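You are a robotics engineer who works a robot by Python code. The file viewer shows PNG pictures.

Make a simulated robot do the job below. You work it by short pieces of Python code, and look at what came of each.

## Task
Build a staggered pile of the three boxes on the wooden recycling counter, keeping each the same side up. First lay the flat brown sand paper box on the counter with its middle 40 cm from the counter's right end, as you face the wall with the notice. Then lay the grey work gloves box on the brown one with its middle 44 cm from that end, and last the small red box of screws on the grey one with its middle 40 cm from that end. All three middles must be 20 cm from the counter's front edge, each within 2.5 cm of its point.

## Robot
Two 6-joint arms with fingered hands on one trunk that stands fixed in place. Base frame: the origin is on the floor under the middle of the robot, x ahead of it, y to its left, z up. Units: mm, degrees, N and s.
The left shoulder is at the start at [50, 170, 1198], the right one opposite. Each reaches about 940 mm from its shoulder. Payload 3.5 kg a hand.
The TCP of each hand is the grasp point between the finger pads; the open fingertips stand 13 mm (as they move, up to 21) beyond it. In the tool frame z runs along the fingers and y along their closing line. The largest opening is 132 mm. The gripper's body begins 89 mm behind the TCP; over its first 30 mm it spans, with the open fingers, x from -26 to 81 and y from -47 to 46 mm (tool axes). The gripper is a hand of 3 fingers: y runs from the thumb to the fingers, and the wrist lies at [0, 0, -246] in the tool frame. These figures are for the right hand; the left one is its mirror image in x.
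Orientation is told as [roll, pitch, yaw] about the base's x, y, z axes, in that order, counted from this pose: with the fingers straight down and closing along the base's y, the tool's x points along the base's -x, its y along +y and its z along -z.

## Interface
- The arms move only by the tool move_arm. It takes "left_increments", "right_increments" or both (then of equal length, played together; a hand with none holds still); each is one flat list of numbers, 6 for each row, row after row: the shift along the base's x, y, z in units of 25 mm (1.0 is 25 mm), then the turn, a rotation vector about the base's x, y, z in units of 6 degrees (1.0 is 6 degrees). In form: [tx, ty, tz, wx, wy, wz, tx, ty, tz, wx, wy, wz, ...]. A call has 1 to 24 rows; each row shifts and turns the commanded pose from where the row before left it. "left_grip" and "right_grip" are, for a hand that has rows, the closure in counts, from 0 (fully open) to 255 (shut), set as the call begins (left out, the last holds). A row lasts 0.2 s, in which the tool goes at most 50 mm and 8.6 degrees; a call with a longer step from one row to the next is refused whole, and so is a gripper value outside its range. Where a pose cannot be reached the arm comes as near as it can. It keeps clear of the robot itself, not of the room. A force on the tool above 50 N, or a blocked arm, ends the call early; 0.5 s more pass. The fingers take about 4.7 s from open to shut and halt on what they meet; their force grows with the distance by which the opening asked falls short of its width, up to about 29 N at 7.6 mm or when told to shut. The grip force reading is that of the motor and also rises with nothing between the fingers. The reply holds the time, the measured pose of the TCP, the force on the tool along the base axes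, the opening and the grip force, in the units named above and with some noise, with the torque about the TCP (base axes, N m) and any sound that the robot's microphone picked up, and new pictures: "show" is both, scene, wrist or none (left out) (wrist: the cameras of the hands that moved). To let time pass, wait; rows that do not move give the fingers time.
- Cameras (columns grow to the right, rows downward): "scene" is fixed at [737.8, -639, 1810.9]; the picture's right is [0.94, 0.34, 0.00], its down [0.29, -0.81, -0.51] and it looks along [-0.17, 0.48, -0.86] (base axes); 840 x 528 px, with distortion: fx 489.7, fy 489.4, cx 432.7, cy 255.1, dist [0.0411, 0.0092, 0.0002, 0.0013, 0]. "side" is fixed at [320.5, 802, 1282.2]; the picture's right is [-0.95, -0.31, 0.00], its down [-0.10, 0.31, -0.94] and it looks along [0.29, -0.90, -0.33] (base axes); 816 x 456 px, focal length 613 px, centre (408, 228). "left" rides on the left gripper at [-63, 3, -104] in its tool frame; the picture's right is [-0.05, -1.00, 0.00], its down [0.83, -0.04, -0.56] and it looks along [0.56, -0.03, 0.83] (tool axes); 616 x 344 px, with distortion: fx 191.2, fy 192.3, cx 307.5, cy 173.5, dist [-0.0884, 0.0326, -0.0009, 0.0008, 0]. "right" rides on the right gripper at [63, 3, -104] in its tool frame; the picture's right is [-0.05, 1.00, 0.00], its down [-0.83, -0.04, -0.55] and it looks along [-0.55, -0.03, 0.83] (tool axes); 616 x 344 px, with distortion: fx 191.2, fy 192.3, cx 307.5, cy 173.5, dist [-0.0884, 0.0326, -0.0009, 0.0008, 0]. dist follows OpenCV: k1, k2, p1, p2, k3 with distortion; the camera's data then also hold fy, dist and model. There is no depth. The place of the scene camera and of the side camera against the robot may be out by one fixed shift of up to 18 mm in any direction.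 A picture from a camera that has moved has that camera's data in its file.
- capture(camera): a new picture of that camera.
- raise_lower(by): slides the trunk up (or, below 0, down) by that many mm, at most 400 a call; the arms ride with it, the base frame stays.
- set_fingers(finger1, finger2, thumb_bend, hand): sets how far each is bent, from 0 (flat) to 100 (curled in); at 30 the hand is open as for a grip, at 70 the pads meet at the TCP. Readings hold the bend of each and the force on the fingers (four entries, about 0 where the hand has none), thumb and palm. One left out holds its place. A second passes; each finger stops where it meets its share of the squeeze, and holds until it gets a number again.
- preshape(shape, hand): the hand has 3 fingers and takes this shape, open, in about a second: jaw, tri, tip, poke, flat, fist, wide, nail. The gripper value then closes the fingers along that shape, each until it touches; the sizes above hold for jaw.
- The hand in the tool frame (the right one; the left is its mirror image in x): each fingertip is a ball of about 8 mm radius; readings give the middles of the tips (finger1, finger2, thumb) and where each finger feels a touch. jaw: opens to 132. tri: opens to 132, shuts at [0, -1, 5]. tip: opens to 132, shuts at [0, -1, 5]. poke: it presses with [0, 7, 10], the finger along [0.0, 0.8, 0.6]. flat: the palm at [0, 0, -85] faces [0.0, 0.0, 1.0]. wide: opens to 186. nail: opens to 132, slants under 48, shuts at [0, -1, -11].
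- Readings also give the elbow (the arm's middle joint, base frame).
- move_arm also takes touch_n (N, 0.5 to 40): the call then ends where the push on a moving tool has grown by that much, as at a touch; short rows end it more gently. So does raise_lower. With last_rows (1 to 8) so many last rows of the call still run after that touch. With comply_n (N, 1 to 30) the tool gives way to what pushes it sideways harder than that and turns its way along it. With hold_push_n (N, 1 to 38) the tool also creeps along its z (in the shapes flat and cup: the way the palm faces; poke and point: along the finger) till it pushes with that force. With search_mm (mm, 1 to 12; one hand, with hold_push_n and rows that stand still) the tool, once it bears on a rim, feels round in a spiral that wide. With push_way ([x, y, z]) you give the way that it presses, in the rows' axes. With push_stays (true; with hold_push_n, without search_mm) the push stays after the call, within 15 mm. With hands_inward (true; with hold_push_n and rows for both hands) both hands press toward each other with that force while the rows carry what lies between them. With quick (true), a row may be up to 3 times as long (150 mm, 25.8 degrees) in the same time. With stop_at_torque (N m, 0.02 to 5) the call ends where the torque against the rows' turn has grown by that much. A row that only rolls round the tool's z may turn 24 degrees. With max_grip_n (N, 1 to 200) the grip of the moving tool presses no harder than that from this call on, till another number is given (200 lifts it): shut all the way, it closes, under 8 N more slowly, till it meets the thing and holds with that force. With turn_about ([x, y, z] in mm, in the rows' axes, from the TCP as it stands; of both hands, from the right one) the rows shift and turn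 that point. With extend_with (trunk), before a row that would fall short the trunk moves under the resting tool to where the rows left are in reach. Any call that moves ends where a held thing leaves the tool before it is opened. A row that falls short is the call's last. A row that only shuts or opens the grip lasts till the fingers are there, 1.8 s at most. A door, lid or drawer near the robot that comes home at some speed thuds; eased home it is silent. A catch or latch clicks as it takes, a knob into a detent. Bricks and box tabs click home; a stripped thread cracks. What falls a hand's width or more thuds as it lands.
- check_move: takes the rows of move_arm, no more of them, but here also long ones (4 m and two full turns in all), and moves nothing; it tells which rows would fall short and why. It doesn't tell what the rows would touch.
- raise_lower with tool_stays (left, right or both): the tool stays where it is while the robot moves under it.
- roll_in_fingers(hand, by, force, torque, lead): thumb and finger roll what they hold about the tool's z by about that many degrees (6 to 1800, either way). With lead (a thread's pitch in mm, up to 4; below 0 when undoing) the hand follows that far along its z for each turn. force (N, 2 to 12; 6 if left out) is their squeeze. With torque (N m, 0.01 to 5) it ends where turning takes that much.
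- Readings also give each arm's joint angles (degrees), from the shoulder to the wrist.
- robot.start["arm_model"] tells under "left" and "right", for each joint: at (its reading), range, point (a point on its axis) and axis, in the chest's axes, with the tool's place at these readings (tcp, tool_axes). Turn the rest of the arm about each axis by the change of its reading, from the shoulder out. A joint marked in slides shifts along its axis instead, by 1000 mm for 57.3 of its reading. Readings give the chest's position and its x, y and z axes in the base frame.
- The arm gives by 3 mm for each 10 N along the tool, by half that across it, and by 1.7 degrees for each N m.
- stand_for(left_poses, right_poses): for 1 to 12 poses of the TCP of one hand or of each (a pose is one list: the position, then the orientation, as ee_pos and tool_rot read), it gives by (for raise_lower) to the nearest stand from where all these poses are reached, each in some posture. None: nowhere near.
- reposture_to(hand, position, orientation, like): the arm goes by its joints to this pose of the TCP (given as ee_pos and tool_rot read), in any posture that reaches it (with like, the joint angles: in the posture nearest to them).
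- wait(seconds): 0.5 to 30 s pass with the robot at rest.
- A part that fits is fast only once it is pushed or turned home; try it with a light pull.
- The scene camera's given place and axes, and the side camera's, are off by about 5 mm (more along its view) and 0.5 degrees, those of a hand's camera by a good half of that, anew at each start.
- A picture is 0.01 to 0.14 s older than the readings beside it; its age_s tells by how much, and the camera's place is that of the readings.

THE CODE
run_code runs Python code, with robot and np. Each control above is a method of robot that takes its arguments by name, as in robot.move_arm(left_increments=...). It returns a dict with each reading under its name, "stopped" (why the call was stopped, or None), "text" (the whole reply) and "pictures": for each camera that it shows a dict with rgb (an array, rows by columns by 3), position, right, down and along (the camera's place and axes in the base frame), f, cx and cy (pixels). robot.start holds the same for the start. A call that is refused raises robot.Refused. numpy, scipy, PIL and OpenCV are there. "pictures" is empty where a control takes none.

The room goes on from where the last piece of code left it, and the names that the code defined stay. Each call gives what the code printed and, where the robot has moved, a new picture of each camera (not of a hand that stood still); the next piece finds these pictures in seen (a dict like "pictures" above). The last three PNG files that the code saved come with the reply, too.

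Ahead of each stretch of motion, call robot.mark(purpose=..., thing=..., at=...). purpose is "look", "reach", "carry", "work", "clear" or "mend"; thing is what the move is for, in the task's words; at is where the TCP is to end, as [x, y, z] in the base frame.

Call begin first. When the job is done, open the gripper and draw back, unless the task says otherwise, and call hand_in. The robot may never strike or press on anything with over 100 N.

Request:
begin()

```text
The code runs in /workdir/runs/start0.
time_s: 0.0
left_ee_pos: [536.3, 106.9, 1182.4]
left_tool_rot: [0.1, -0.2, 0.0]
left_ft_force: [-0.2, 0.3, -0.3]
left_ft_torque: [0.02, 0.02, 0.01]
left_width: 132.0
left_grasp_force: 0.1
left_shape: jaw
left_bend: [30.0, 30.0, 30.0]
left_finger forces: [0.1, 0.0, 0.0, 0.0, 0.1, 0.0]
left_fingertips: [[-12.0, 73.7, 4.4], [12.4, 73.5, 5.4], [-0.3, -74.9, 4.2]]
left_joint angles: [-7.4, 115.5, 0.0, 6.9, 0.0, -115.2, 97.4]
left_elbow: [446.4, 119.9, 1386.9]
right_ee_pos: [512.2, -365.9, 1184.9]
right_tool_rot: [0.0, -0.1, 0.0]
right_ft_force: [-0.4, 0.7, -0.6]
right_ft_torque: [0.0, -0.02, 0.02]
right_width: 131.9
right_grasp_force: 0.0
right_shape: jaw
right_bend: [30.0, 30.0, 30.0]
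right_finger forces: [0.0, 0.0, 0.0, 0.0, 0.0, 0.0]
right_fingertips: [[11.7, 73.8, 5.6], [-11.8, 73.6, 5.0], [-0.1, -74.4, 4.4]]
right_joint angles: [23.0, 115.1, 0.0, 7.6, 0.0, -115.1, -113.0]
right_elbow: [426.9, -329.9, 1390.3]
trunk travel left (down, up): [-683.0, 27.0]
chest position: [1.6, -1.1, 1197.3]
chest axes: [[1.0, 0.0, -0.0009], [0.0, 1.0, 0.0003], [0.0009, -0.0003, 1.0]]
at 0 s; pictures: scene, right, left, side
```

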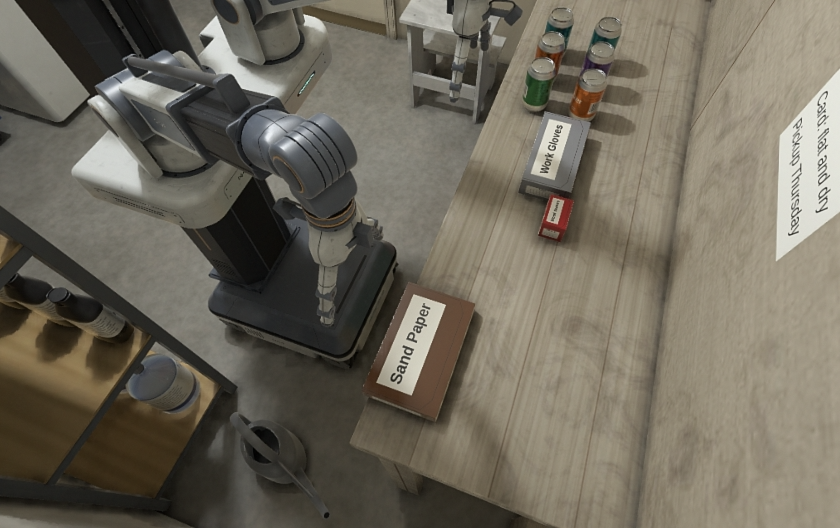

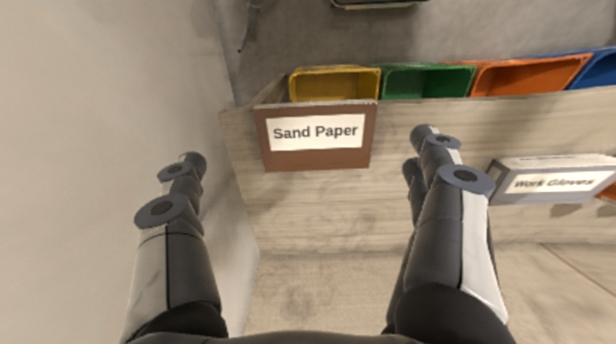

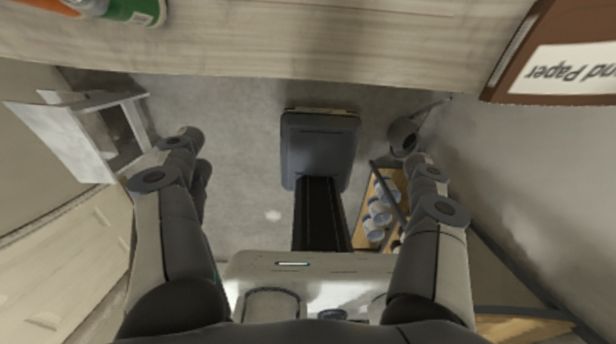

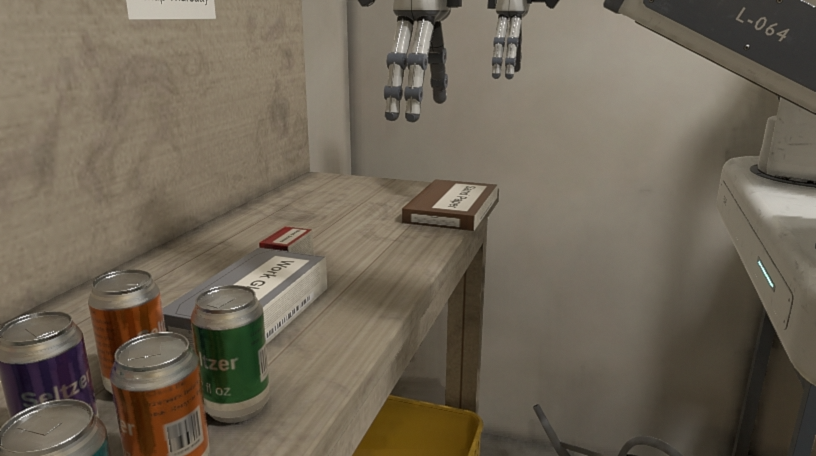

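```python
import cv2, os
from PIL import Image
S=robot.start
print(S.keys())
for k,p in S['pictures'].items():
    print(k,{a:(b if a!='rgb' else b.shape) for a,b in p.items()})
print(S['arm_model'])
def crop(p,box,s,name,grid=None):
    im=Image.fromarray(p['rgb']).crop(box); im=im.resize((im.width*s,im.height*s),Image.BICUBIC)
    if grid:
        from PIL import ImageDraw
        d=ImageDraw.Draw(im)
        for x in range((box[0]//grid+1)*grid,box[2],grid):
            X=(x-box[0]+.5)*s; d.line([(X,0),(X,8)],fill=(0,255,255)); d.text((X+2,8),str(x),fill=(0,255,255))
        for y in range((box[1]//grid+1)*grid,box[3],grid):
            Y=(y-box[1]+.5)*s; d.line([(0,Y),(8,Y)],fill=(0,255,255)); d.text((10,Y-4),str(y),fill=(0,255,255))
    im.save(name)
P0=S['pictures']
crop(P0['scene'],(330,260,530,500),5,'a.png',20)
crop(P0['scene'],(480,80,640,260),6,'b.png',20)
crop(P0['side'],(140,150,520,380),3,'c.png',20)
```

```text
dict_keys(['stopped', 'text', 'time_s', 'left_ee_pos', 'left_tool_rot', 'left_ft_force', 'left_ft_torque', 'left_width', 'left_grasp_force', 'left_shape', 'left_bend', 'left_finger forces', 'left_fingertips', 'left_joint angles', 'left_elbow', 'right_ee_pos', 'right_tool_rot', 'right_ft_force', 'right_ft_torque', 'right_width', 'right_grasp_force', 'right_shape', 'right_bend', 'right_finger forces', 'right_fingertips', 'right_joint angles', 'right_elbow', 'trunk travel left (down, up)', 'chest position', 'chest axes', 'pictures', 'arm_model'])
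scene {'position': array([ 737.8, -639. , 1810.9]), 'right': array([0.9416, 0.3367, 0.    ]), 'down': array([ 0.2899, -0.8108, -0.5085]), 'along': array([-0.1712,  0.4788, -0.8611]), 'f': 489.7, 'cx': 432.7, 'cy': 255.1, 'fy': 489.4, 'dist': array([0.0411, 0.0092, 0.0002, 0.0013, 0.    ]), 'model': 'radial', 'age_s': 0.02, 'rgb': (528, 840, 3)}
right {'position': array([ 450.6, -362.8, 1289.6]), 'right': array([5.430e-02, 9.985e-01, 8.000e-04]), 'down': array([ 0.8304, -0.0456,  0.5554]), 'along': array([ 0.5546, -0.0295, -0.8316]), 'f': 191.2, 'cx': 307.5, 'cy': 173.5, 'fy': 192.3, 'dist': array([-0.0884,  0.0326, -0.0009,  0.0008,  0.    ]), 'model': 'radial', 'age_s': 0.016, 'rgb': (344, 616, 3)}
left {'position': array([ 598.8,  109.5, 1287.7]), 'right': array([ 5.210e-02, -9.987e-01, -6.000e-04]), 'down': array([-0.8325, -0.0437,  0.5523]), 'along': array([-0.5515, -0.0283, -0.8337]), 'f': 191.2, 'cx': 307.5, 'cy': 173.5, 'fy': 192.3, 'dist': array([-0.0884,  0.0326, -0.0009,  0.0008,  0.    ]), 'model': 'radial', 'age_s': 0.02, 'rgb': (344, 616, 3)}
side {'position': array([ 320.5,  802. , 1282.2]), 'right': array([-0.9499, -0.3125,  0.    ]), 'down': array([-0.1035,  0.3145, -0.9436]), 'along': array([ 0.2949, -0.8963, -0.331 ]), 'f': 613.0, 'cx': 408.0, 'cy': 228.0, 'age_s': 0.039, 'rgb': (456, 816, 3)}
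{'left': {'at': [-7.38, 115.47, 0.0, 6.9, 0.0, -115.17, 97.37], 'range': [[-107.0, 107.0], [38.0, 138.0], [0.0, 0.0], [0.0, 16.0], [-164.0, 164.0], [-115.0, 115.0], [-172.0, 172.0]], 'point': [[49.1, 170.3, -129.3], [49.0, 170.4, 0.7], [317.5, 135.6, 130.0], [443.2, 119.4, 190.5], [443.2, 119.4, 190.5], [532.7, 107.8, 233.6], [533.1, 107.7, 168.6]], 'axis': [[-0.0009, 0.0003, 1.0], [-0.1284, -0.9917, 0.0002], [0.0, 0.0, 0.0], [0.8949, -0.1158, 0.4309], [-0.8949, 0.1158, -0.4309], [-0.1284, -0.9917, 0.0002], [-0.0061, 0.001, 1.0]], 'slides': [False, False, False, True, False, False, False], 'tcp': [534.2, 107.6, -12.7], 'tool_axes': [[-1.0, 0.0, -0.0061], [0.0001, 1.0, -0.001], [0.0061, -0.001, -1.0]]}, 'right': {'at': [22.96, 115.15, 0.0, 7.63, 0.0, -115.14, -112.95], 'range': [[-107.0, 107.0], [38.0, 138.0], [0.0, 0.0], [0.0, 16.0], [-164.0, 164.0], [-115.0, 115.0], [-172.0, 172.0]], 'point': [[49.1, -169.7, -129.2], [49.0, -169.6, 0.8], [298.9, -275.5, 128.6], [426.6, -329.6, 193.8], [426.6, -329.6, 193.8], [509.9, -364.9, 236.4], [509.9, -364.9, 171.4]], 'axis': [[0.0009, -0.0003, -1.0], [-0.3901, -0.9208, 0.0], [0.0, 0.0, 0.0], [0.8331, -0.353, 0.4258], [0.8331, -0.353, 0.4258], [-0.3901, -0.9208, -0.0001], [0.0011, -0.0004, -1.0]], 'slides': [False, False, False, True, False, False, False], 'tcp': [510.1, -365.0, -10.0], 'tool_axes': [[-1.0, 0.0001, -0.0011], [0.0001, 1.0, -0.0004], [0.0011, -0.0004, -1.0]]}}
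at 0 s; pictures: a.png, b.png, c.png
```

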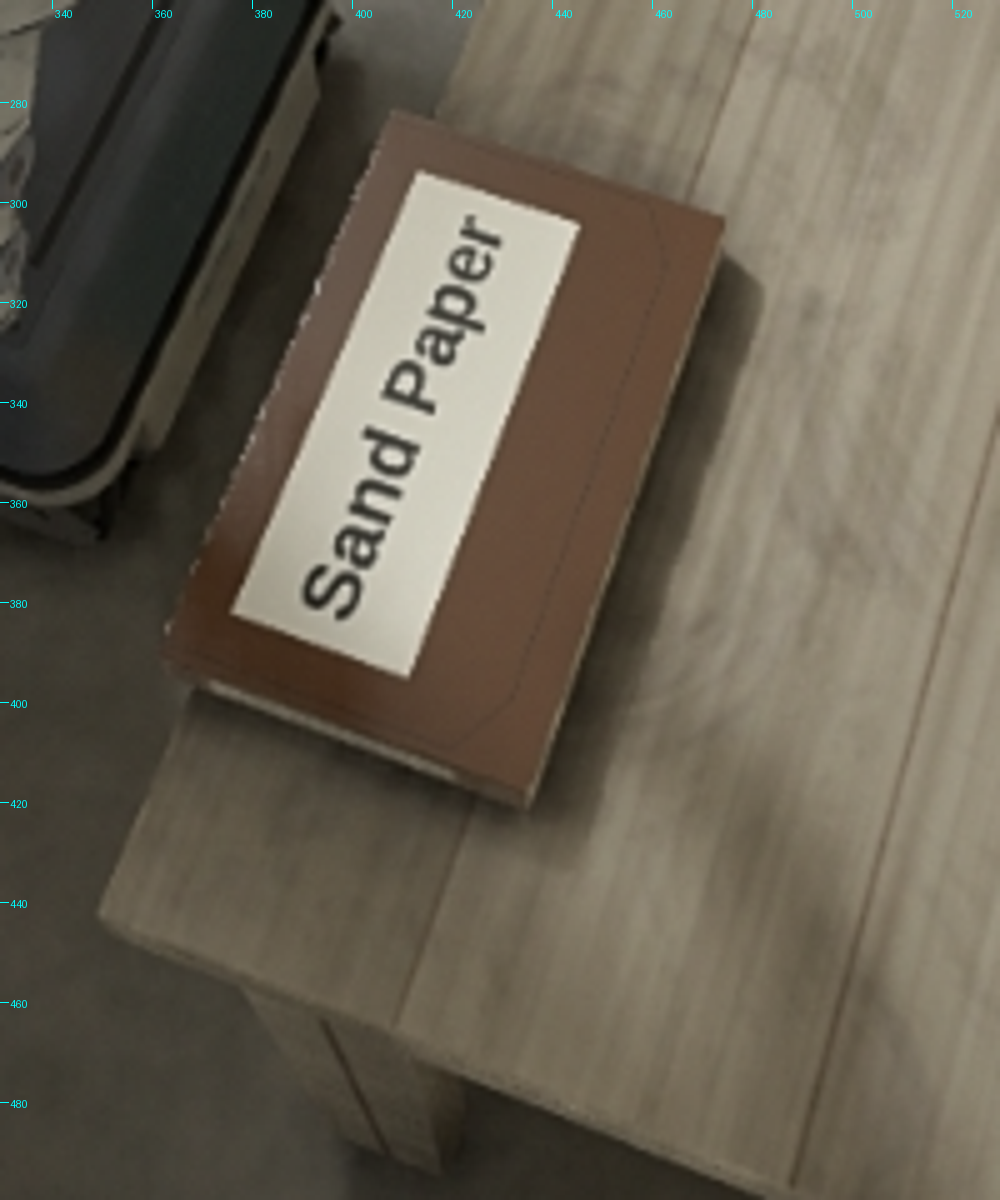

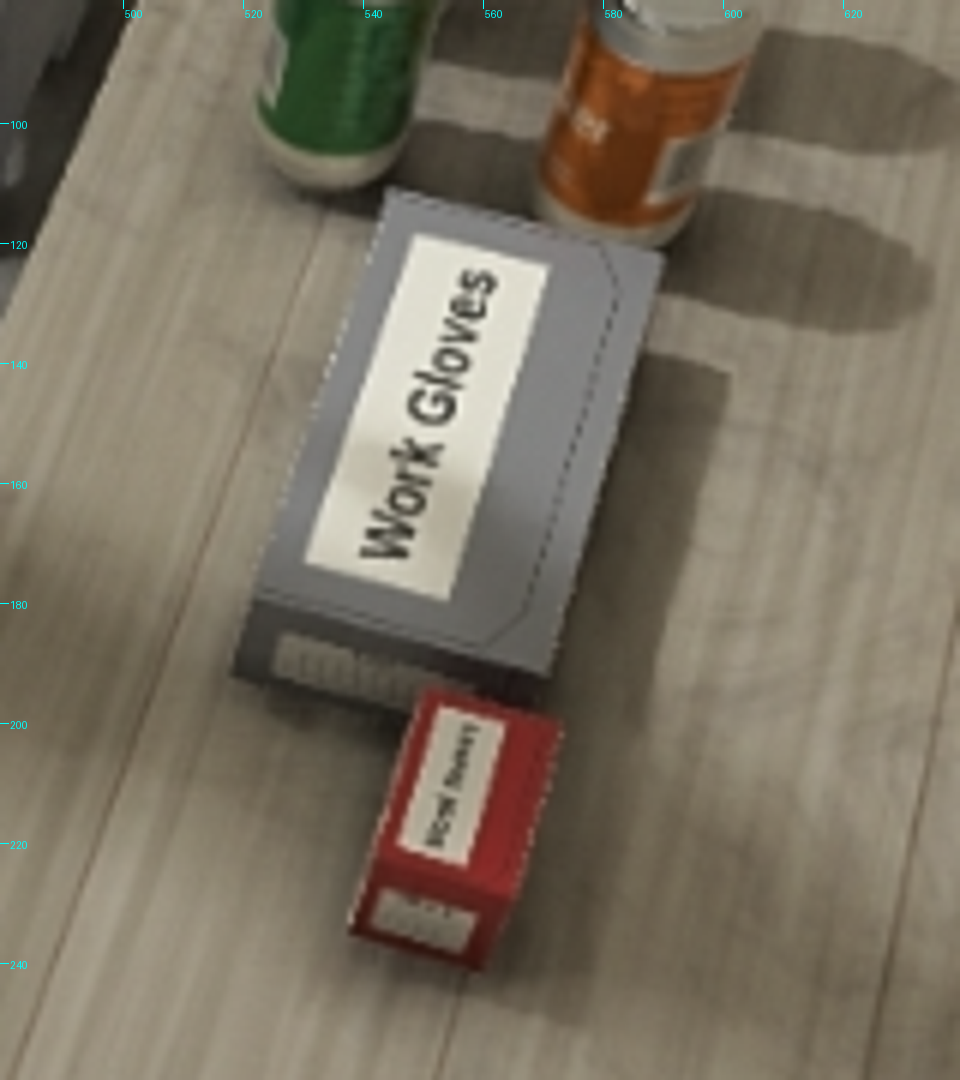

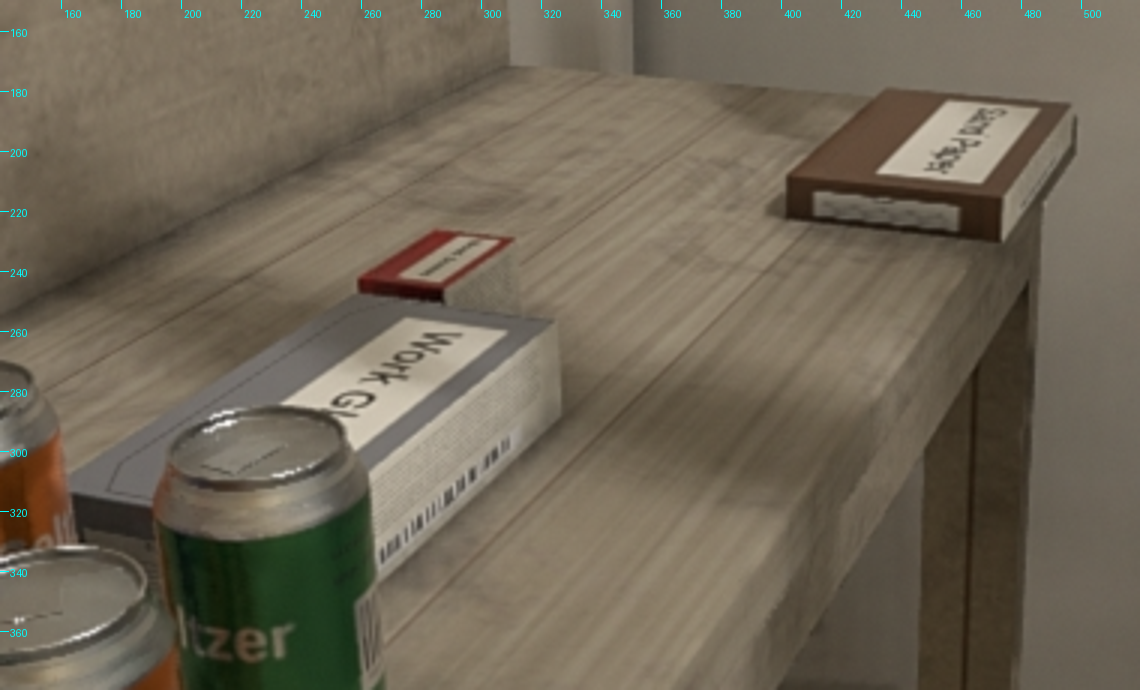

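```python
def KD(p):
    K=np.array([[p['f'],0,p['cx']],[0,p.get('fy',p['f']),p['cy']],[0,0,1.]])
    D=np.array(p.get('dist',np.zeros(5)),float); return K,D
def Rm(p):
    R=np.array([p['right'],p['down'],p['along']],float); u,s,vt=np.linalg.svd(R); return u@vt
def ray(p,uv):
    K,D=KD(p); x=cv2.undistortPointsIter(np.array([[uv]],float),K,D,None,None,(3,100,1e-9))[0,0]
    d=Rm(p).T@np.array([x[0],x[1],1]); return np.array(p['position'],float),d/np.linalg.norm(d)
def proj(p,X):
    K,D=KD(p); X=np.atleast_2d(np.array(X,float)); c=(X-p['position'])@Rm(p).T
    return cv2.projectPoints(c,np.zeros(3),np.zeros(3),K,D)[0][:,0]
def tri(*obs):
    A=np.zeros((3,3));b=np.zeros(3);rs=[ray(p,uv) for p,uv in obs]
    for o,d in rs:
        M=np.eye(3)-np.outer(d,d);A+=M;b+=M@o
    X=np.linalg.solve(A,b)
    return X.round(1),[round(float(np.linalg.norm(np.cross(X-o,d))),1) for o,d in rs]
def onz(p,uv,z):
    o,d=ray(p,uv); return (o+d*(z-o[2])/d[2]).round(1)
def px(box,s,X,Y): return (box[0]+X/s-.5,box[1]+Y/s-.5)
A=lambda X,Y:px((330,260),5,X,Y); B=lambda X,Y:px((480,80),6,X,Y); C=lambda X,Y:px((140,150),3,X,Y)
sc,sd=P0['scene'],P0['side']
pairs={'brown FL':(A(394,109),C(1003,197)),'brown BL':(A(725,217),C(787,176)),'brown BR':(A(527,793),C(884,89)),'brown FR':(A(160,652),C(1075,103)),
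'grey FR':(B(254,596),C(556,320)),'grey BR':(B(550,677),C(357,294)),'grey BL':(B(665,255),C(52,490)),
'red FL':(B(426,688),C(444,288)),'red BL':(B(564,722),C(358,278)),'red BR':(B(510,897),C(435,230)),'red FR':(B(370,858),C(516,238)),
'grey FR bottom':(B(231,676),C(562,415))}
for k,(a,c) in pairs.items(): print(k,tri((sc,a),(sd,c)))
crop(P0['right'],(200,70,420,270),5,'a.png',20)
crop(P0['right'],(440,70,616,270),5,'b.png',20)
crop(P0['left'],(420,0,616,140),6,'c.png',20)
```

```text
brown FL (array([ 537.1, -228.6,  939.3]), [1.9, 1.9])
brown BL (array([ 675.1, -229.8,  938.9]), [2.9, 2.9])
brown BR (array([ 676.3, -459.8,  936.7]), [1.3, 1.3])
brown FR (array([ 536.2, -458.4,  937.9]), [2.6, 2.6])
grey FR (array([684.6,  81.9, 961.4]), [4.3, 4.3])
grey BR (array([793.3,  79.5, 961.4]), [5.7, 5.7])
grey BL (array([792.7, 298.4, 962.9]), [6.0, 6.0])
red FL (array([754.1,  61. , 961.7]), [3.8, 3.8])
red BL (array([802.8,  61.3, 961.8]), [4.9, 4.9])
red BR (array([801.8, -17.1, 960.6]), [3.4, 3.4])
red FR (array([753.3, -17. , 961.1]), [2.8, 2.8])
grey FR bottom (array([683.5,  82.4, 913. ]), [4.2, 4.2])
at 0 s; pictures: a.png, b.png, c.png
```

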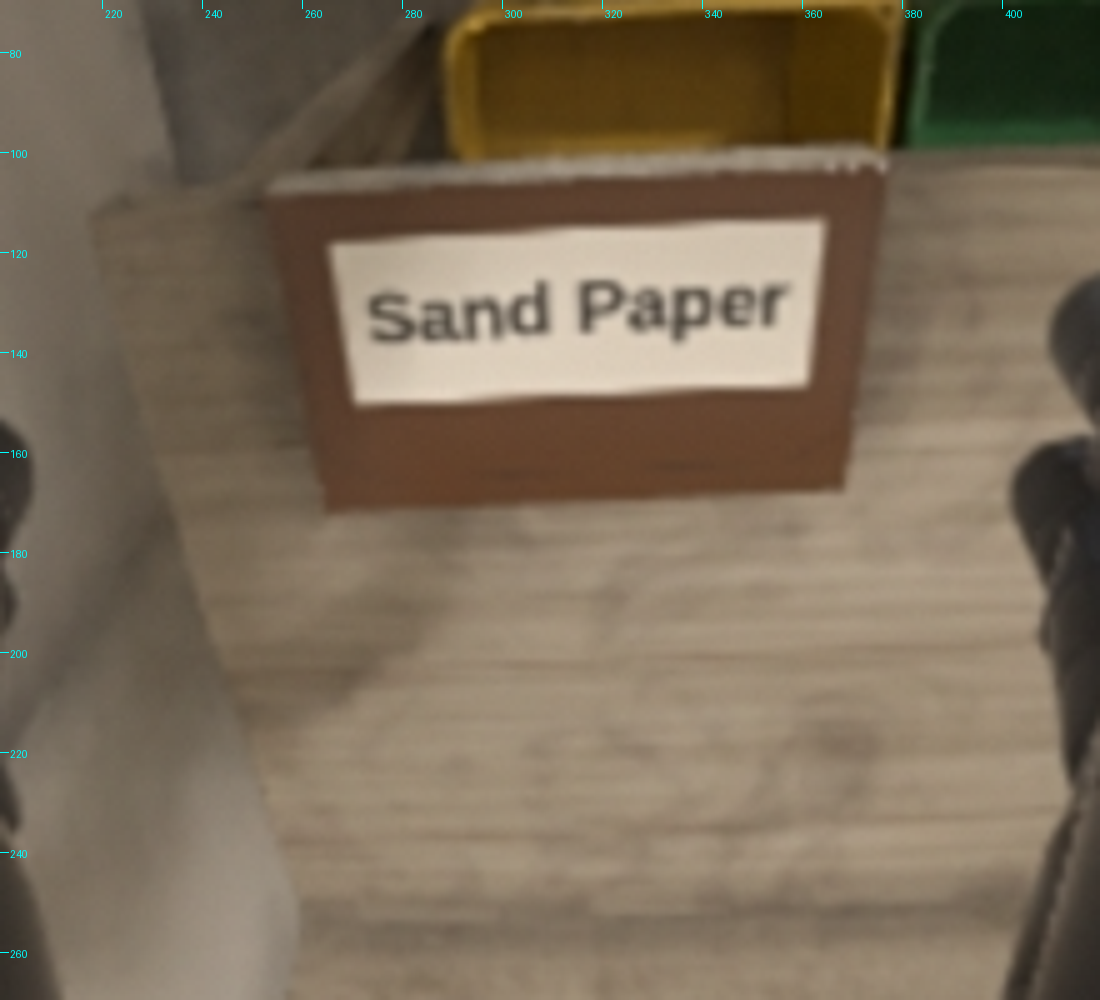

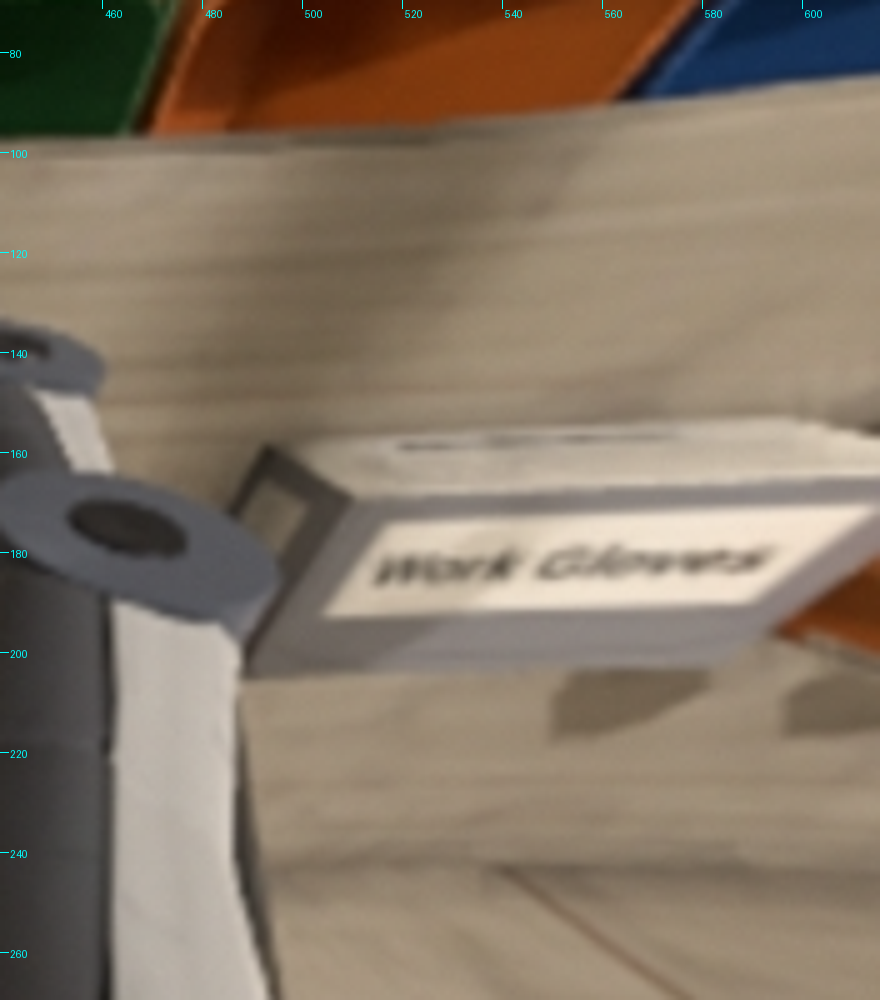

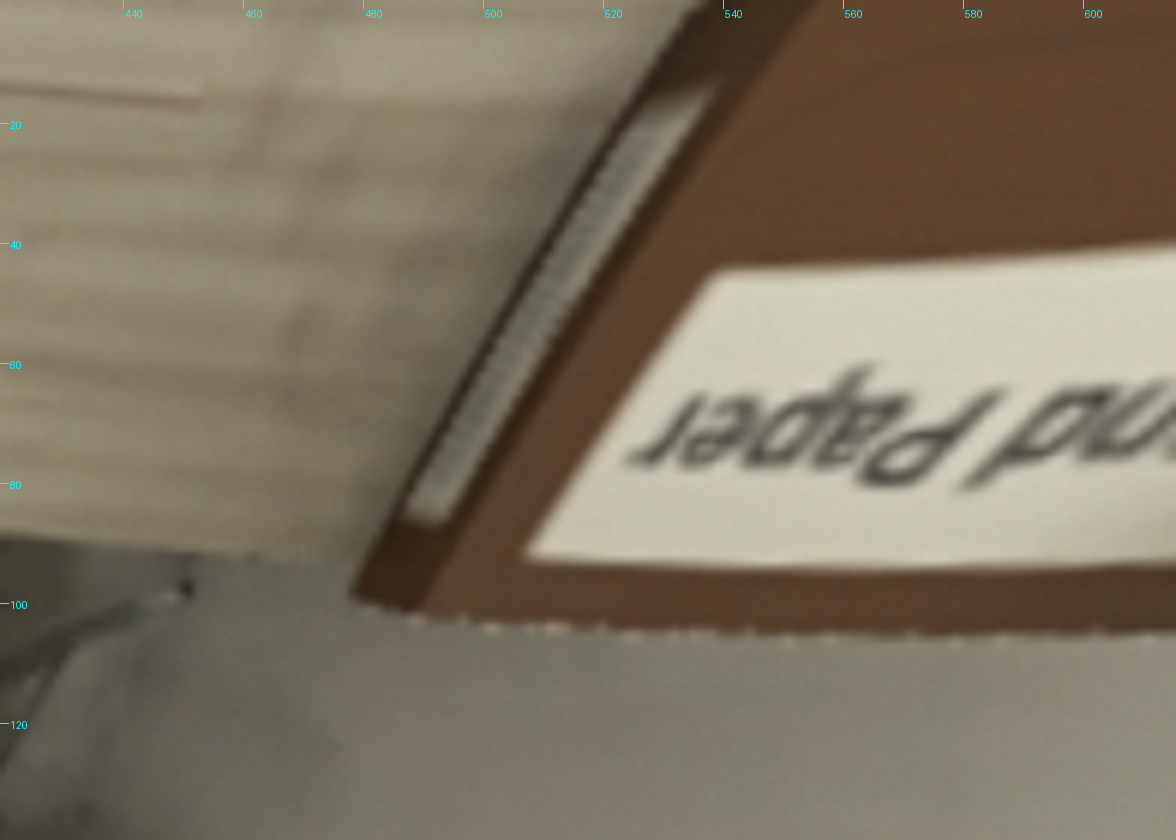

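```python
from scipy.spatial.transform import Rotation as Ro
R0=np.diag([-1.,1,-1])
def Rtool(rpy): return Ro.from_euler('xyz',rpy,degrees=True).as_matrix()@R0
def tips(r,h): return np.array(r[h+'_ee_pos'])+np.array(r[h+'_fingertips'])@Rtool(r[h+'_tool_rot']).T
for h in ('left','right'):
    T=tips(S,h); print(h,T.round(1)); print(proj(sc,T).round(1)); print(proj(sd,T).round(1))
crop(sd,(370,40,530,135),7,'a.png',10)
crop(sc,(295,260,365,340),10,'b.png',10)
crop(sc,(425,40,495,120),10,'c.png',10)
```

```text
left [[ 548.3  180.6 1178.2]
 [ 523.9  180.4 1177.1]
 [ 536.6   32.  1178.1]]
[[482.4  52.8]
 [470.5  50.7]
 [452.7 102. ]]
[[387.3 115.5]
 [409.  117.7]
 [435.5  98.7]]
right [[ 500.5 -292.1 1179.3]
 [ 524.  -292.3 1179.9]
 [ 512.3 -440.3 1180.5]]
[[363.1 236.3]
 [377.2 240.5]
 [327.2 323.3]]
[[506.1  75.5]
 [492.8  74.8]
 [512.9  67.8]]
at 0 s; pictures: a.png, b.png, c.png
```

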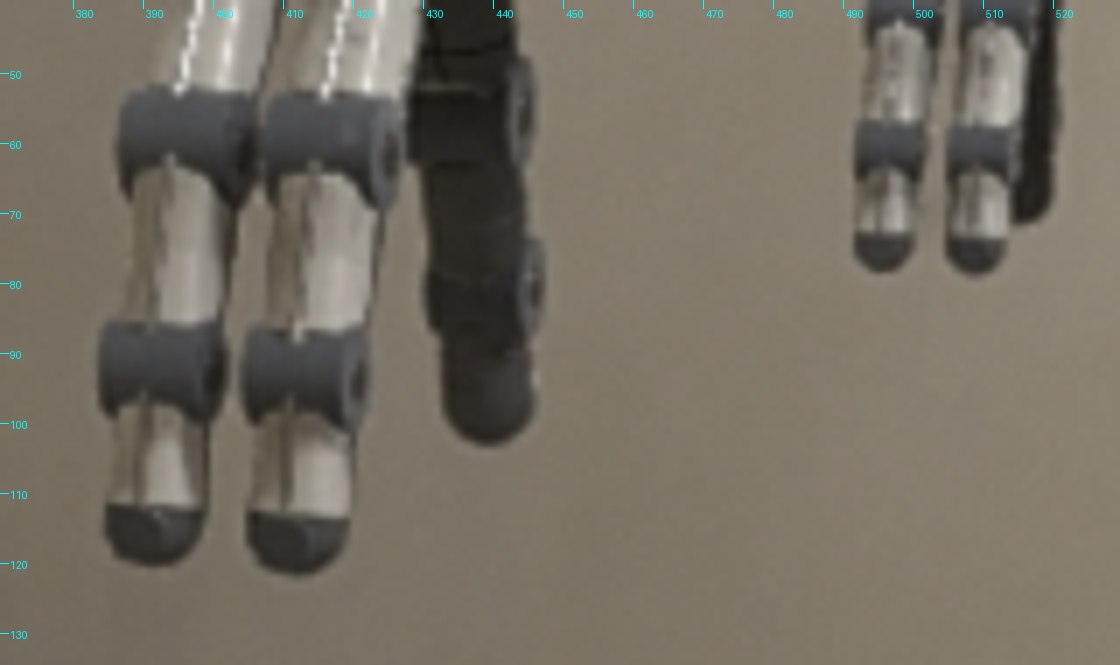

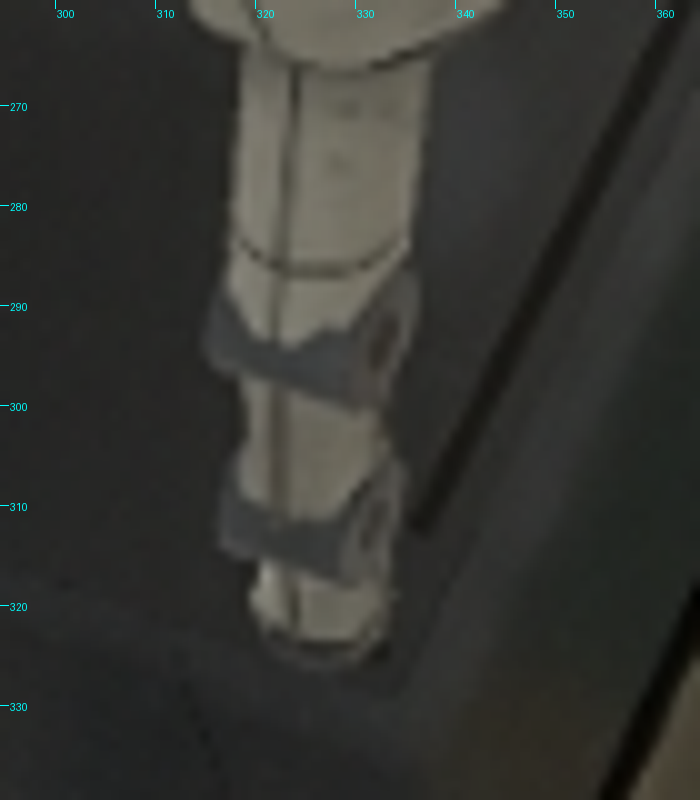

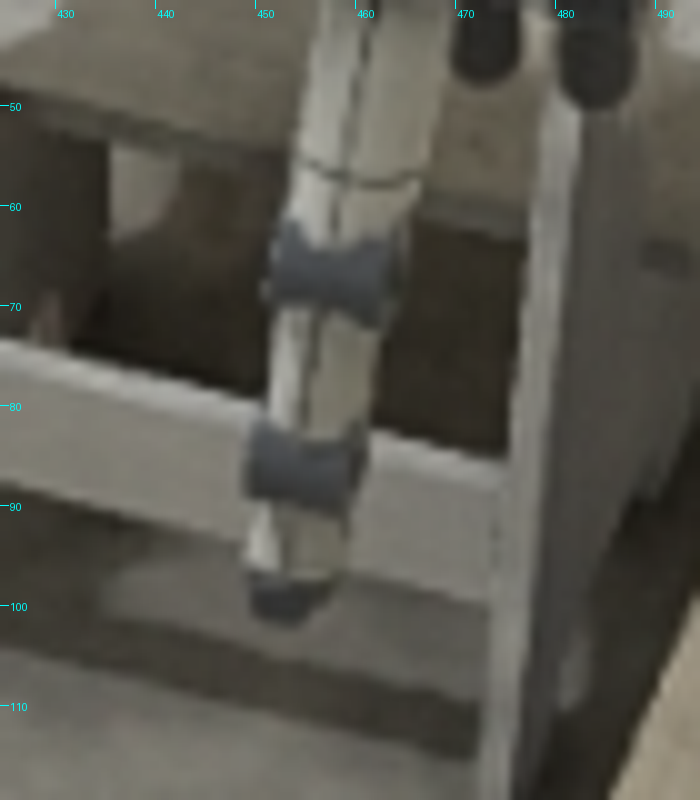

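```python
from scipy.optimize import least_squares
RA=lambda X,Y:px((200,70),5,X,Y); RB=lambda X,Y:px((440,70),5,X,Y); LC=lambda X,Y:px((420,0),6,X,Y)
cams={'scene':sc,'side':sd,'r0':P0['right'],'l0':P0['left']}
grp={'scene':0,'side':1,'r0':2,'l0':3}
obs=[]
for k,(a,c) in pairs.items():
    obs+=[(k,'scene',a,0.7),(k,'side',c,0.7 if k!='grey BL' else 4)]
obs+=[('brown FL','r0',RA(887,170),.8),('brown BL','r0',RA(845,491),.6),('brown BR','r0',RA(326,513),.6),('brown FR','r0',RA(267,196),.8),('brown FL','l0',LC(420,620),1),
('lab FL','scene',A(419,171),.4),('lab BL','scene',A(581,224),.4),('lab BR','scene',A(409,678),.4),('lab FR','scene',A(231,611),.4),
('lab FL','side',C(981,183),.7),('lab BL','side',C(876,173),.7),('lab BR','side',C(946,100),.7),('lab FR','side',C(1041,109),.7),
('lab FL','r0',RA(826,217),.5),('lab BL','r0',RA(808,385),.5),('lab BR','r0',RA(355,406),.5),('lab FR','r0',RA(329,243),.5),('lab FL','l0',LC(524,559),.6),('lab BL','l0',LC(716,270),.6),
('brown FL bot','l0',LC(348,598),1),('brown FL bot','side',C(1001,242),.7),
('grey FR','r0',RB(354,499),1),('grey FR bottom','r0',RB(270,443),1),('grey BR','r0',RB(245,678),1),
('glab FR','scene',B(305,562),.4),('glab BR','scene',B(448,601),.4),('glab FR','side',C(508,330),.7),('glab BR','side',C(406,317),.7),('glab FR','r0',RB(388,521),.7),('glab BR','r0',RB(322,618),.7),
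('glab FL','scene',B(414,234),.4),('glab BL','scene',B(550,266),.4),('glab FL','r0',RB(876,505),1),('glab BL','r0',RB(752,603),1),
('corner','scene',A(97,913),.7),('corner','r0',RA(88,218),1)]
TL,TR=tips(S,'left'),tips(S,'right')
SA=lambda X,Y:px((370,40),7,X,Y)
known=[(TL[0],'side',SA(154,518),.8),(TL[1],'side',SA(298,526),.8),(TL[2],'side',SA(488,400),.8),(TR[0],'side',SA(976,244),.8),(TR[1],'side',SA(883,243),.8),(TR[2],'side',SA(1024,196),1),
(TR[2],'scene',px((295,260),10,318,605),1),(TL[2],'scene',px((425,40),10,288,582),1),(TL[0],'scene',px((425,40),10,595,72),1),(TL[1],'scene',px((425,40),10,486,50),1)]
def adj(p,v,hand=False):
    q=dict(p); R=Rm(p)
    R2=Ro.from_rotvec(np.radians(v[3:])).as_matrix()@R
    q['position']=np.array(p['position'])+(R.T@v[:3] if hand else v[:3]); q['right'],q['down'],q['along']=R2; return q
def BA():
    names=sorted({o[0] for o in obs})
    X0=[tri(*[(cams[c],uv) for n,c,uv,s in obs if n==k])[0] for k in names]
    def mk(x): return {c:adj(cams[c],x[6*grp[c]:6*grp[c]+6],grp[c]>=2) for c in cams}
    def f(x):
        cs=mk(x); X=dict(zip(names,x[24:].reshape(-1,3))); r=[]
        for n,c,uv,s in obs: r+=list((proj(cs[c],X[n])[0]-uv)/s)
        for P,c,uv,s in known: r+=list((proj(cs[c],P)[0]-uv)/s)
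        r+=list(x[0:3]/11)+list(x[3:6]/.4)+list(x[6:9]/11)+list(x[9:12]/.4)+list(x[12:15]/2)+list(x[15:18]/.3)+list(x[18:21]/2)+list(x[21:24]/.3)
        return np.array(r)
    s=least_squares(f,np.r_[np.zeros(24),np.ravel(X0)],loss='soft_l1')
    print('rms',np.sqrt(np.mean(s.fun**2)));print(s.x[:24].reshape(4,6).round(2))
    X=dict(zip(names,s.x[24:].reshape(-1,3).round(1)))
    return mk(s.x),X,s.x[:24].reshape(4,6)
cs,X,V=BA()
for k in X: print(k,X[k])
```

```text
rms 0.4451837787372626
[[ 2.31  5.1  -0.85  0.65  0.3   0.21]
 [ 3.13  1.8  -3.89 -0.11  0.04  0.08]
 [ 4.04  0.44  1.67 -0.   -0.16  0.04]
 [ 0.71 -0.03 -0.7  -0.06 -0.2  -0.05]]
brown BL [ 679.1 -235.4  935.2]
brown BR [ 680.2 -465.   933.7]
brown FL [ 541.2 -235.9  935.4]
brown FL bot [ 541.2 -235.5  906.4]
brown FR [ 540.4 -463.9  934.8]
corner [ 551.  -547.8  904.7]
glab BL [754.  271.7 958.3]
glab BR [755.1  97.2 956.4]
glab FL [700.6 270.6 957.5]
glab FR [701.4  97.4 956.4]
grey BL [795.1 294.8 955.4]
grey BR [794.8  76.3 955.6]
grey FR [687.7  76.1 955.3]
grey FR bottom [686.2  77.1 907. ]
lab BL [ 627.4 -257.2  935.3]
lab BR [ 627.7 -443.   935.5]
lab FL [ 559.5 -257.2  935.2]
lab FR [ 559.2 -442.5  935.2]
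red BL [805.5  57.3 955.9]
red BR [805.  -21.  955.4]
red FL [757.1  56.4 955.9]
red FR [756.7 -21.6 956. ]
at 0 s; pictures: none, as the robot has not moved
```

```python
ZC=906
s_=cs['scene']
for n,uv in [('corner',A(97,913)),('front',A(190,695)),('front',A(436,112)),('front',A(484,0)),('front',B(0,322)),('front',B(136,0)),('end',A(396,1025)),('end',A(795,1188)),('back',(640,510)),('back',(668,270)),('back',(700,60)),('green can',B(330,190)),('orange can',B(615,252))]:
    print(n,onz(s_,uv,ZC))
for n,uv in [('backcorner',C(510,66)),('end',C(870,96)),('front',C(880,390))]: print(n,onz(cs['side'],uv,ZC))
for n,uv in [('corner',RA(88,218)),('end',RA(200,600)),('backcorner',RA(298,915)),('front',RA(1000,167))]: print(n,onz(cs['r0'],uv,ZC))
for n,uv in [('front',LC(0,535)),('front',LC(300,560)),('front',(200,75))]: print(n,onz(cs['l0'],uv,ZC))
print(tri((s_,(541.5,68)),(cs['side'],C(258,445))), tri((s_,(593.5,79)),(cs['side'],(123,281))))
for h in ('left','right'):
  for yaw in (90,-90):
    for n,p in [('brown',[610,-350,920]),('pile',[751,-148,920]),('grey',[741,186,930]),('red',[781,18,935]),('top',[751,-148,1100])]:
        r=robot.stand_for(**{h+'_poses':[p+[0,0,yaw]]}); print(h,yaw,n,r['text'][:150].replace('\n',' '))
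```

```text
corner [ 551.1 -548.   906. ]
front [ 551.3 -469.1  906. ]
front [ 550.6 -217.4  906. ]
front [ 550.8 -160.8  906. ]
front [549.4 220.9 906. ]
front [548.8 423.6 906. ]
end [ 661.8 -545.8  906. ]
end [ 802.8 -546.2  906. ]
back [1035.7 -477.9  906. ]
back [1029.1  -13.8  906. ]
back [1026.9  666.4  906. ]
green can [658.5 339.2 906. ]
orange can [778.7 343.5 906. ]
backcorner [1027.2 -540.5  906. ]
end [ 714.5 -542.6  906. ]
front [550.2  -1.1 906. ]
corner [ 551.  -546.9  906. ]
end [ 747.  -548.8  906. ]
backcorner [1019.9 -552.8  906. ]
front [ 550.4 -180.7  906. ]
front [ 551.3 -109.6  906. ]
front [ 551.5 -213.2  906. ]
front [553.1 304.3 906. ]
(array([ 651.4,  356.3, 1023.1]), [2.3, 2.3]) (array([ 771.7,  357. , 1024.1]), [1.2, 1.2])
left 90 brown by: None
left 90 pile by: None
left 90 grey by: None
left 90 red by: None
left 90 top by: None
left -90 brown by: None
left -90 pile by: None
left -90 grey by: None
left -90 red by: None
left -90 top by: None
right 90 brown by: 0.0
right 90 pile by: None
right 90 grey by: None
right 90 red by: None
right 90 top by: None
right -90 brown by: 0.0
right -90 pile by: None
right -90 grey by: None
right -90 red by: None
right -90 top by: None
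at 0 s; pictures: scene, side
```

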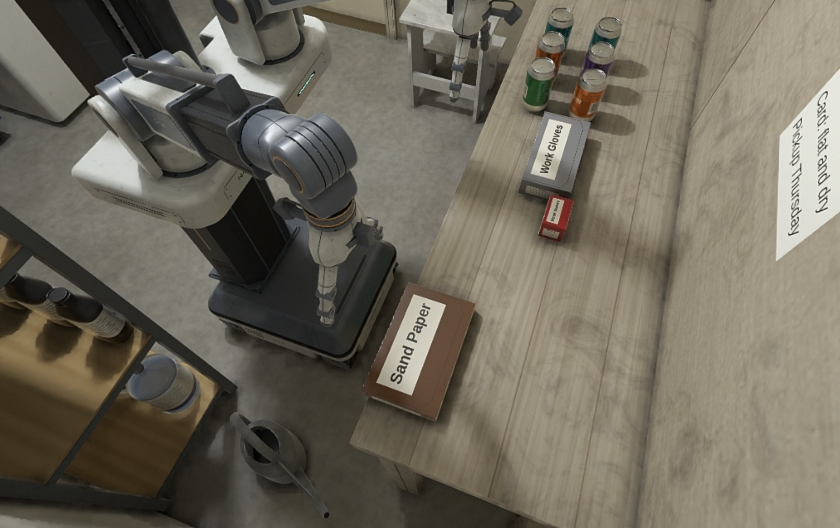

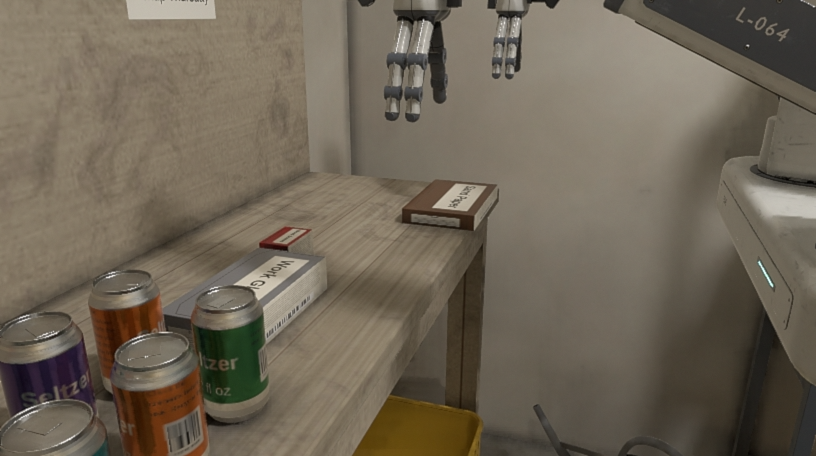

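```python
def ori(side,out,yaw=0):
    # side: turn about base x (+: fingers point to +y); out: fingers point outward (+x)
    return Ro.from_euler('z',yaw,degrees=True).as_matrix()@Ro.from_euler('x',side,degrees=True).as_matrix()@Ro.from_euler('y',-out,degrees=True).as_matrix()@Rtool([0,0,-90])
def rpy(R): return Ro.from_matrix(R@R0.T).as_euler('xyz',degrees=True)
cmd={h:(np.array(S[h+'_ee_pos'],float),Rtool(S[h+'_tool_rot'])) for h in ('left','right')}
SH={'left':np.array([50.6,169.3,1198]),'right':np.array([50.6,-170.7,1198])}
def row(a,b): return list((np.array(b[0],float)-a[0])/25)+list(Ro.from_matrix(b[1]@a[1].T).as_rotvec(degrees=True)/6)
def ext(h,p,R): return round(float(np.linalg.norm(np.array(p)-246*R[:,2]-SH[h])),1)
def chk(h,p,R):
    r=robot.check_move(**{h+'_increments':[float(v) for v in row(cmd[h],(p,R))]}); print(h,p,rpy(R).round(1),'ext',ext(h,p,R),r['text'][:400].replace('\n',' '))
for o in (0,1,2,3,4,6): chk('right',[751,-149,925],ori(0,o))
for o in (3,5,7,9): chk('left',[751,-107,962],ori(-30,o))
chk('left',[741,186,933],ori(-30,6))
for o in (9,11,13): chk('right',[781,18,945],ori(25,o))
```

```text
right [751, -149, 925] [  0.   0. -90.] ext 701.3 right hand would fall short: row 1 (row 1: joint 3 at its end (1 is at the shoulder); short by 6.0 mm and 1.0 degrees; no clear posture reaches the last pose from here; it does with the tool turned by [0.0, -15.0, 0.0] degrees about the base axes; with extend_with the robot looks for a place from which the rows are in reach) right fingertips at the last pose, as now bent (base frame): [[824.0, -13
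right [751, -149, 925] [  1.   0. -90.] ext 697.0 every row is in reach right fingertips at the last pose, as now bent (base frame): [[824.0, -136.0, 923.0], [824.0, -160.0, 923.0], [675.0, -148.0, 921.0]]
right [751, -149, 925] [  2.   0. -90.] ext 692.7 every row is in reach right fingertips at the last pose, as now bent (base frame): [[824.0, -136.0, 924.0], [824.0, -160.0, 924.0], [675.0, -148.0, 920.0]]
right [751, -149, 925] [  3.   0. -90.] ext 688.4 every row is in reach right fingertips at the last pose, as now bent (base frame): [[824.0, -136.0, 925.0], [824.0, -160.0, 925.0], [675.0, -148.0, 918.0]]
right [751, -149, 925] [  4.   0. -90.] ext 684.1 every row is in reach right fingertips at the last pose, as now bent (base frame): [[824.0, -136.0, 927.0], [824.0, -160.0, 927.0], [675.0, -148.0, 917.0]]
right [751, -149, 925] [  6.   0. -90.] ext 675.6 every row is in reach right fingertips at the last pose, as now bent (base frame): [[824.0, -136.0, 929.0], [824.0, -160.0, 929.0], [676.0, -148.0, 915.0]]
left [751, -107, 962] [  3. -30. -90.] ext 704.8 left hand would fall short: row 1 (row 1: joint 3 at its end (1 is at the shoulder); short by 9.0 mm and 2.0 degrees; no clear posture reaches the last pose from here; it does with the tool turned by [0.0, -13.0, 8.0] degrees about the base axes; with extend_with the robot looks for a place from which the rows are in reach) left fingertips at the last pose, as now bent (base frame): [[824.0, -118.
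left [751, -107, 962] [  5. -30. -90.] ext 696.6 every row is in reach left fingertips at the last pose, as now bent (base frame): [[824.0, -116.0, 970.0], [824.0, -96.0, 958.0], [676.0, -112.0, 954.0]]
left [751, -107, 962] [  7. -30. -90.] ext 688.4 every row is in reach left fingertips at the last pose, as now bent (base frame): [[824.0, -115.0, 973.0], [824.0, -94.0, 961.0], [676.0, -113.0, 952.0]]
left [751, -107, 962] [  9. -30. -90.] ext 680.3 every row is in reach left fingertips at the last pose, as now bent (base frame): [[824.0, -114.0, 975.0], [824.0, -93.0, 963.0], [676.0, -114.0, 950.0]]
left [741, 186, 933] [  6. -30. -90.] ext 681.1 every row is in reach left fingertips at the last pose, as now bent (base frame): [[814.0, 177.0, 943.0], [814.0, 198.0, 931.0], [666.0, 180.0, 924.0]]
right [781, 18, 945] [  9.  25. -90.] ext 698.0 every row is in reach right fingertips at the last pose, as now bent (base frame): [[854.0, 27.0, 958.0], [854.0, 5.0, 947.0], [707.0, 25.0, 932.0]]
right [781, 18, 945] [ 11.  25. -90.] ext 689.8 every row is in reach right fingertips at the last pose, as now bent (base frame): [[854.0, 26.0, 960.0], [854.0, 4.0, 950.0], [707.0, 26.0, 930.0]]
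right [781, 18, 945] [ 13.  25. -90.] ext 681.6 every row is in reach right fingertips at the last pose, as now bent (base frame): [[853.0, 24.0, 962.0], [853.0, 3.0, 952.0], [708.0, 27.0, 928.0]]
at 0 s; pictures: scene, side
```

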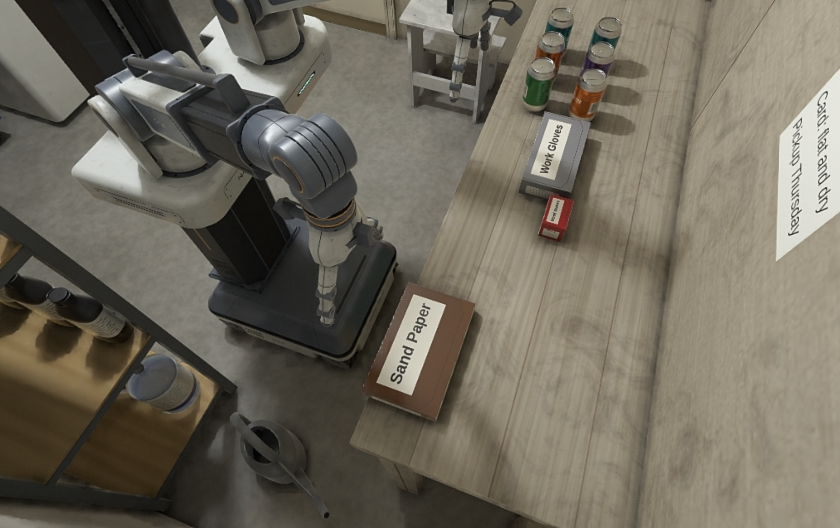

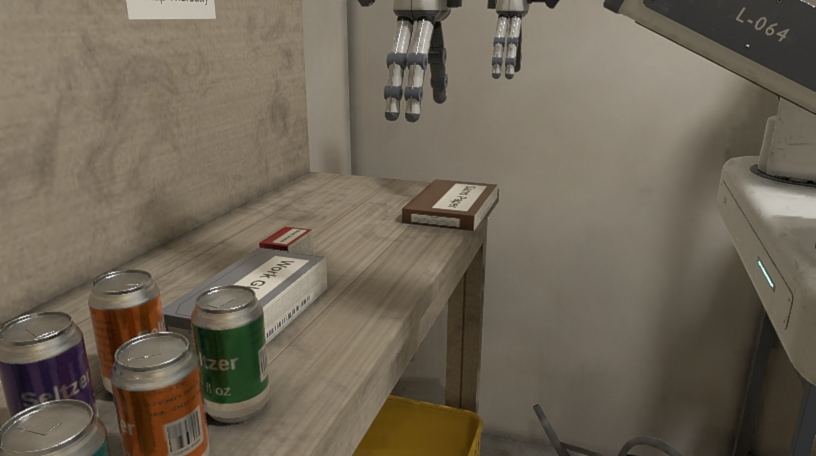

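```python
from scipy.spatial.transform import Slerp
last=S
def pose(h): return np.array(last[h+'_ee_pos'],float),Rtool(last[h+'_tool_rot'])
def show(r,h):
    print('stopped:',r['stopped'],'t',r['time_s'],'chest',r.get('chest position'))
    for k in ('ee_pos','tool_rot','ft_force','ft_torque','width','grasp_force','bend','finger forces','fingertips','joint angles'): print(' ',k,r.get(h+'_'+k))
    for k in r:
        if k not in S: print(' ',k,r[k])
def path(h,wps,n,blend=25):
    W=[pose(h)]+[(np.array(p,float),R) for p,R in wps]
    L=[max(np.linalg.norm(b[0]-a[0]),1e-3,3*np.degrees(Ro.from_matrix(b[1]@a[1].T).magnitude())) for a,b in zip(W,W[1:])]
    s=np.r_[0,np.cumsum(L)]
    Q=np.array([np.r_[w[0],Ro.from_matrix(w[1]@W[0][1].T).as_rotvec()] for w in W])
    at=lambda u:np.array([np.interp(u,s,Q[:,i]) for i in range(6)]).T
    t=(np.arange(n)+.5)/n; v=np.sin(np.pi/2*np.minimum(1,np.minimum(t,1-t)/.3)); u=np.cumsum(v)/v.sum()*s[-1]
    out=[W[0]]
    for x in u:
        b=max(0,min(blend,x,s[-1]-x)); q=at(np.linspace(x-b,x+b,21)).mean(0)
        out.append((q[:3],Ro.from_rotvec(q[3:]).as_matrix()@W[0][1]))
    rows=np.array([row(a,b) for a,b in zip(out,out[1:])])
    print(h,'max step',(np.linalg.norm(rows[:,:3],axis=1).max()*25).round(1),(np.linalg.norm(rows[:,3:],axis=1).max()*6).round(1),'max ext',max(ext(h,*o) for o in out))
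    return [float(x) for x in rows.ravel()]
def go(h,wps,n,grip=None,blend=25,**kw):
    global last
    a={h+'_increments':path(h,wps,n,blend)}
    if grip is not None: a[h+'_grip']=grip
    last=robot.move_arm(**a,**kw); show(last,h); return last
Rb=ori(0,2)
robot.mark(purpose='reach',thing='brown sand paper box',at=[610,-350,924])
last=robot.preshape(shape='wide',hand='right')
go('right',[([610,-350,985],Rb)],16)
```

```text
right max step 17.8 7.2 max ext 580.2
stopped: None t 5.2 chest [1.7, -1.1, 1197.3]
  ee_pos [611.0, -348.5, 988.1]
  tool_rot [1.7, -0.1, -90.2]
  ft_force [-0.4, 0.5, -0.6]
  ft_torque [0.03, 0.02, 0.04]
  width 185.2
  grasp_force 0.1
  bend [3.0, 3.0, 0.0]
  finger forces [0.0, 0.0, 0.1, 0.0, 0.1, 0.0]
  fingertips [[12.3, 101.0, -11.8], [-12.1, 101.5, -11.9], [-0.1, -102.2, -16.4]]
  joint angles [18.0, 93.7, 0.0, 9.2, 0.5, -92.0, -17.8]
  right joints allow a turn about the tool's z of [190.0, -150.0]
at 5 s; pictures: scene, right, side
```

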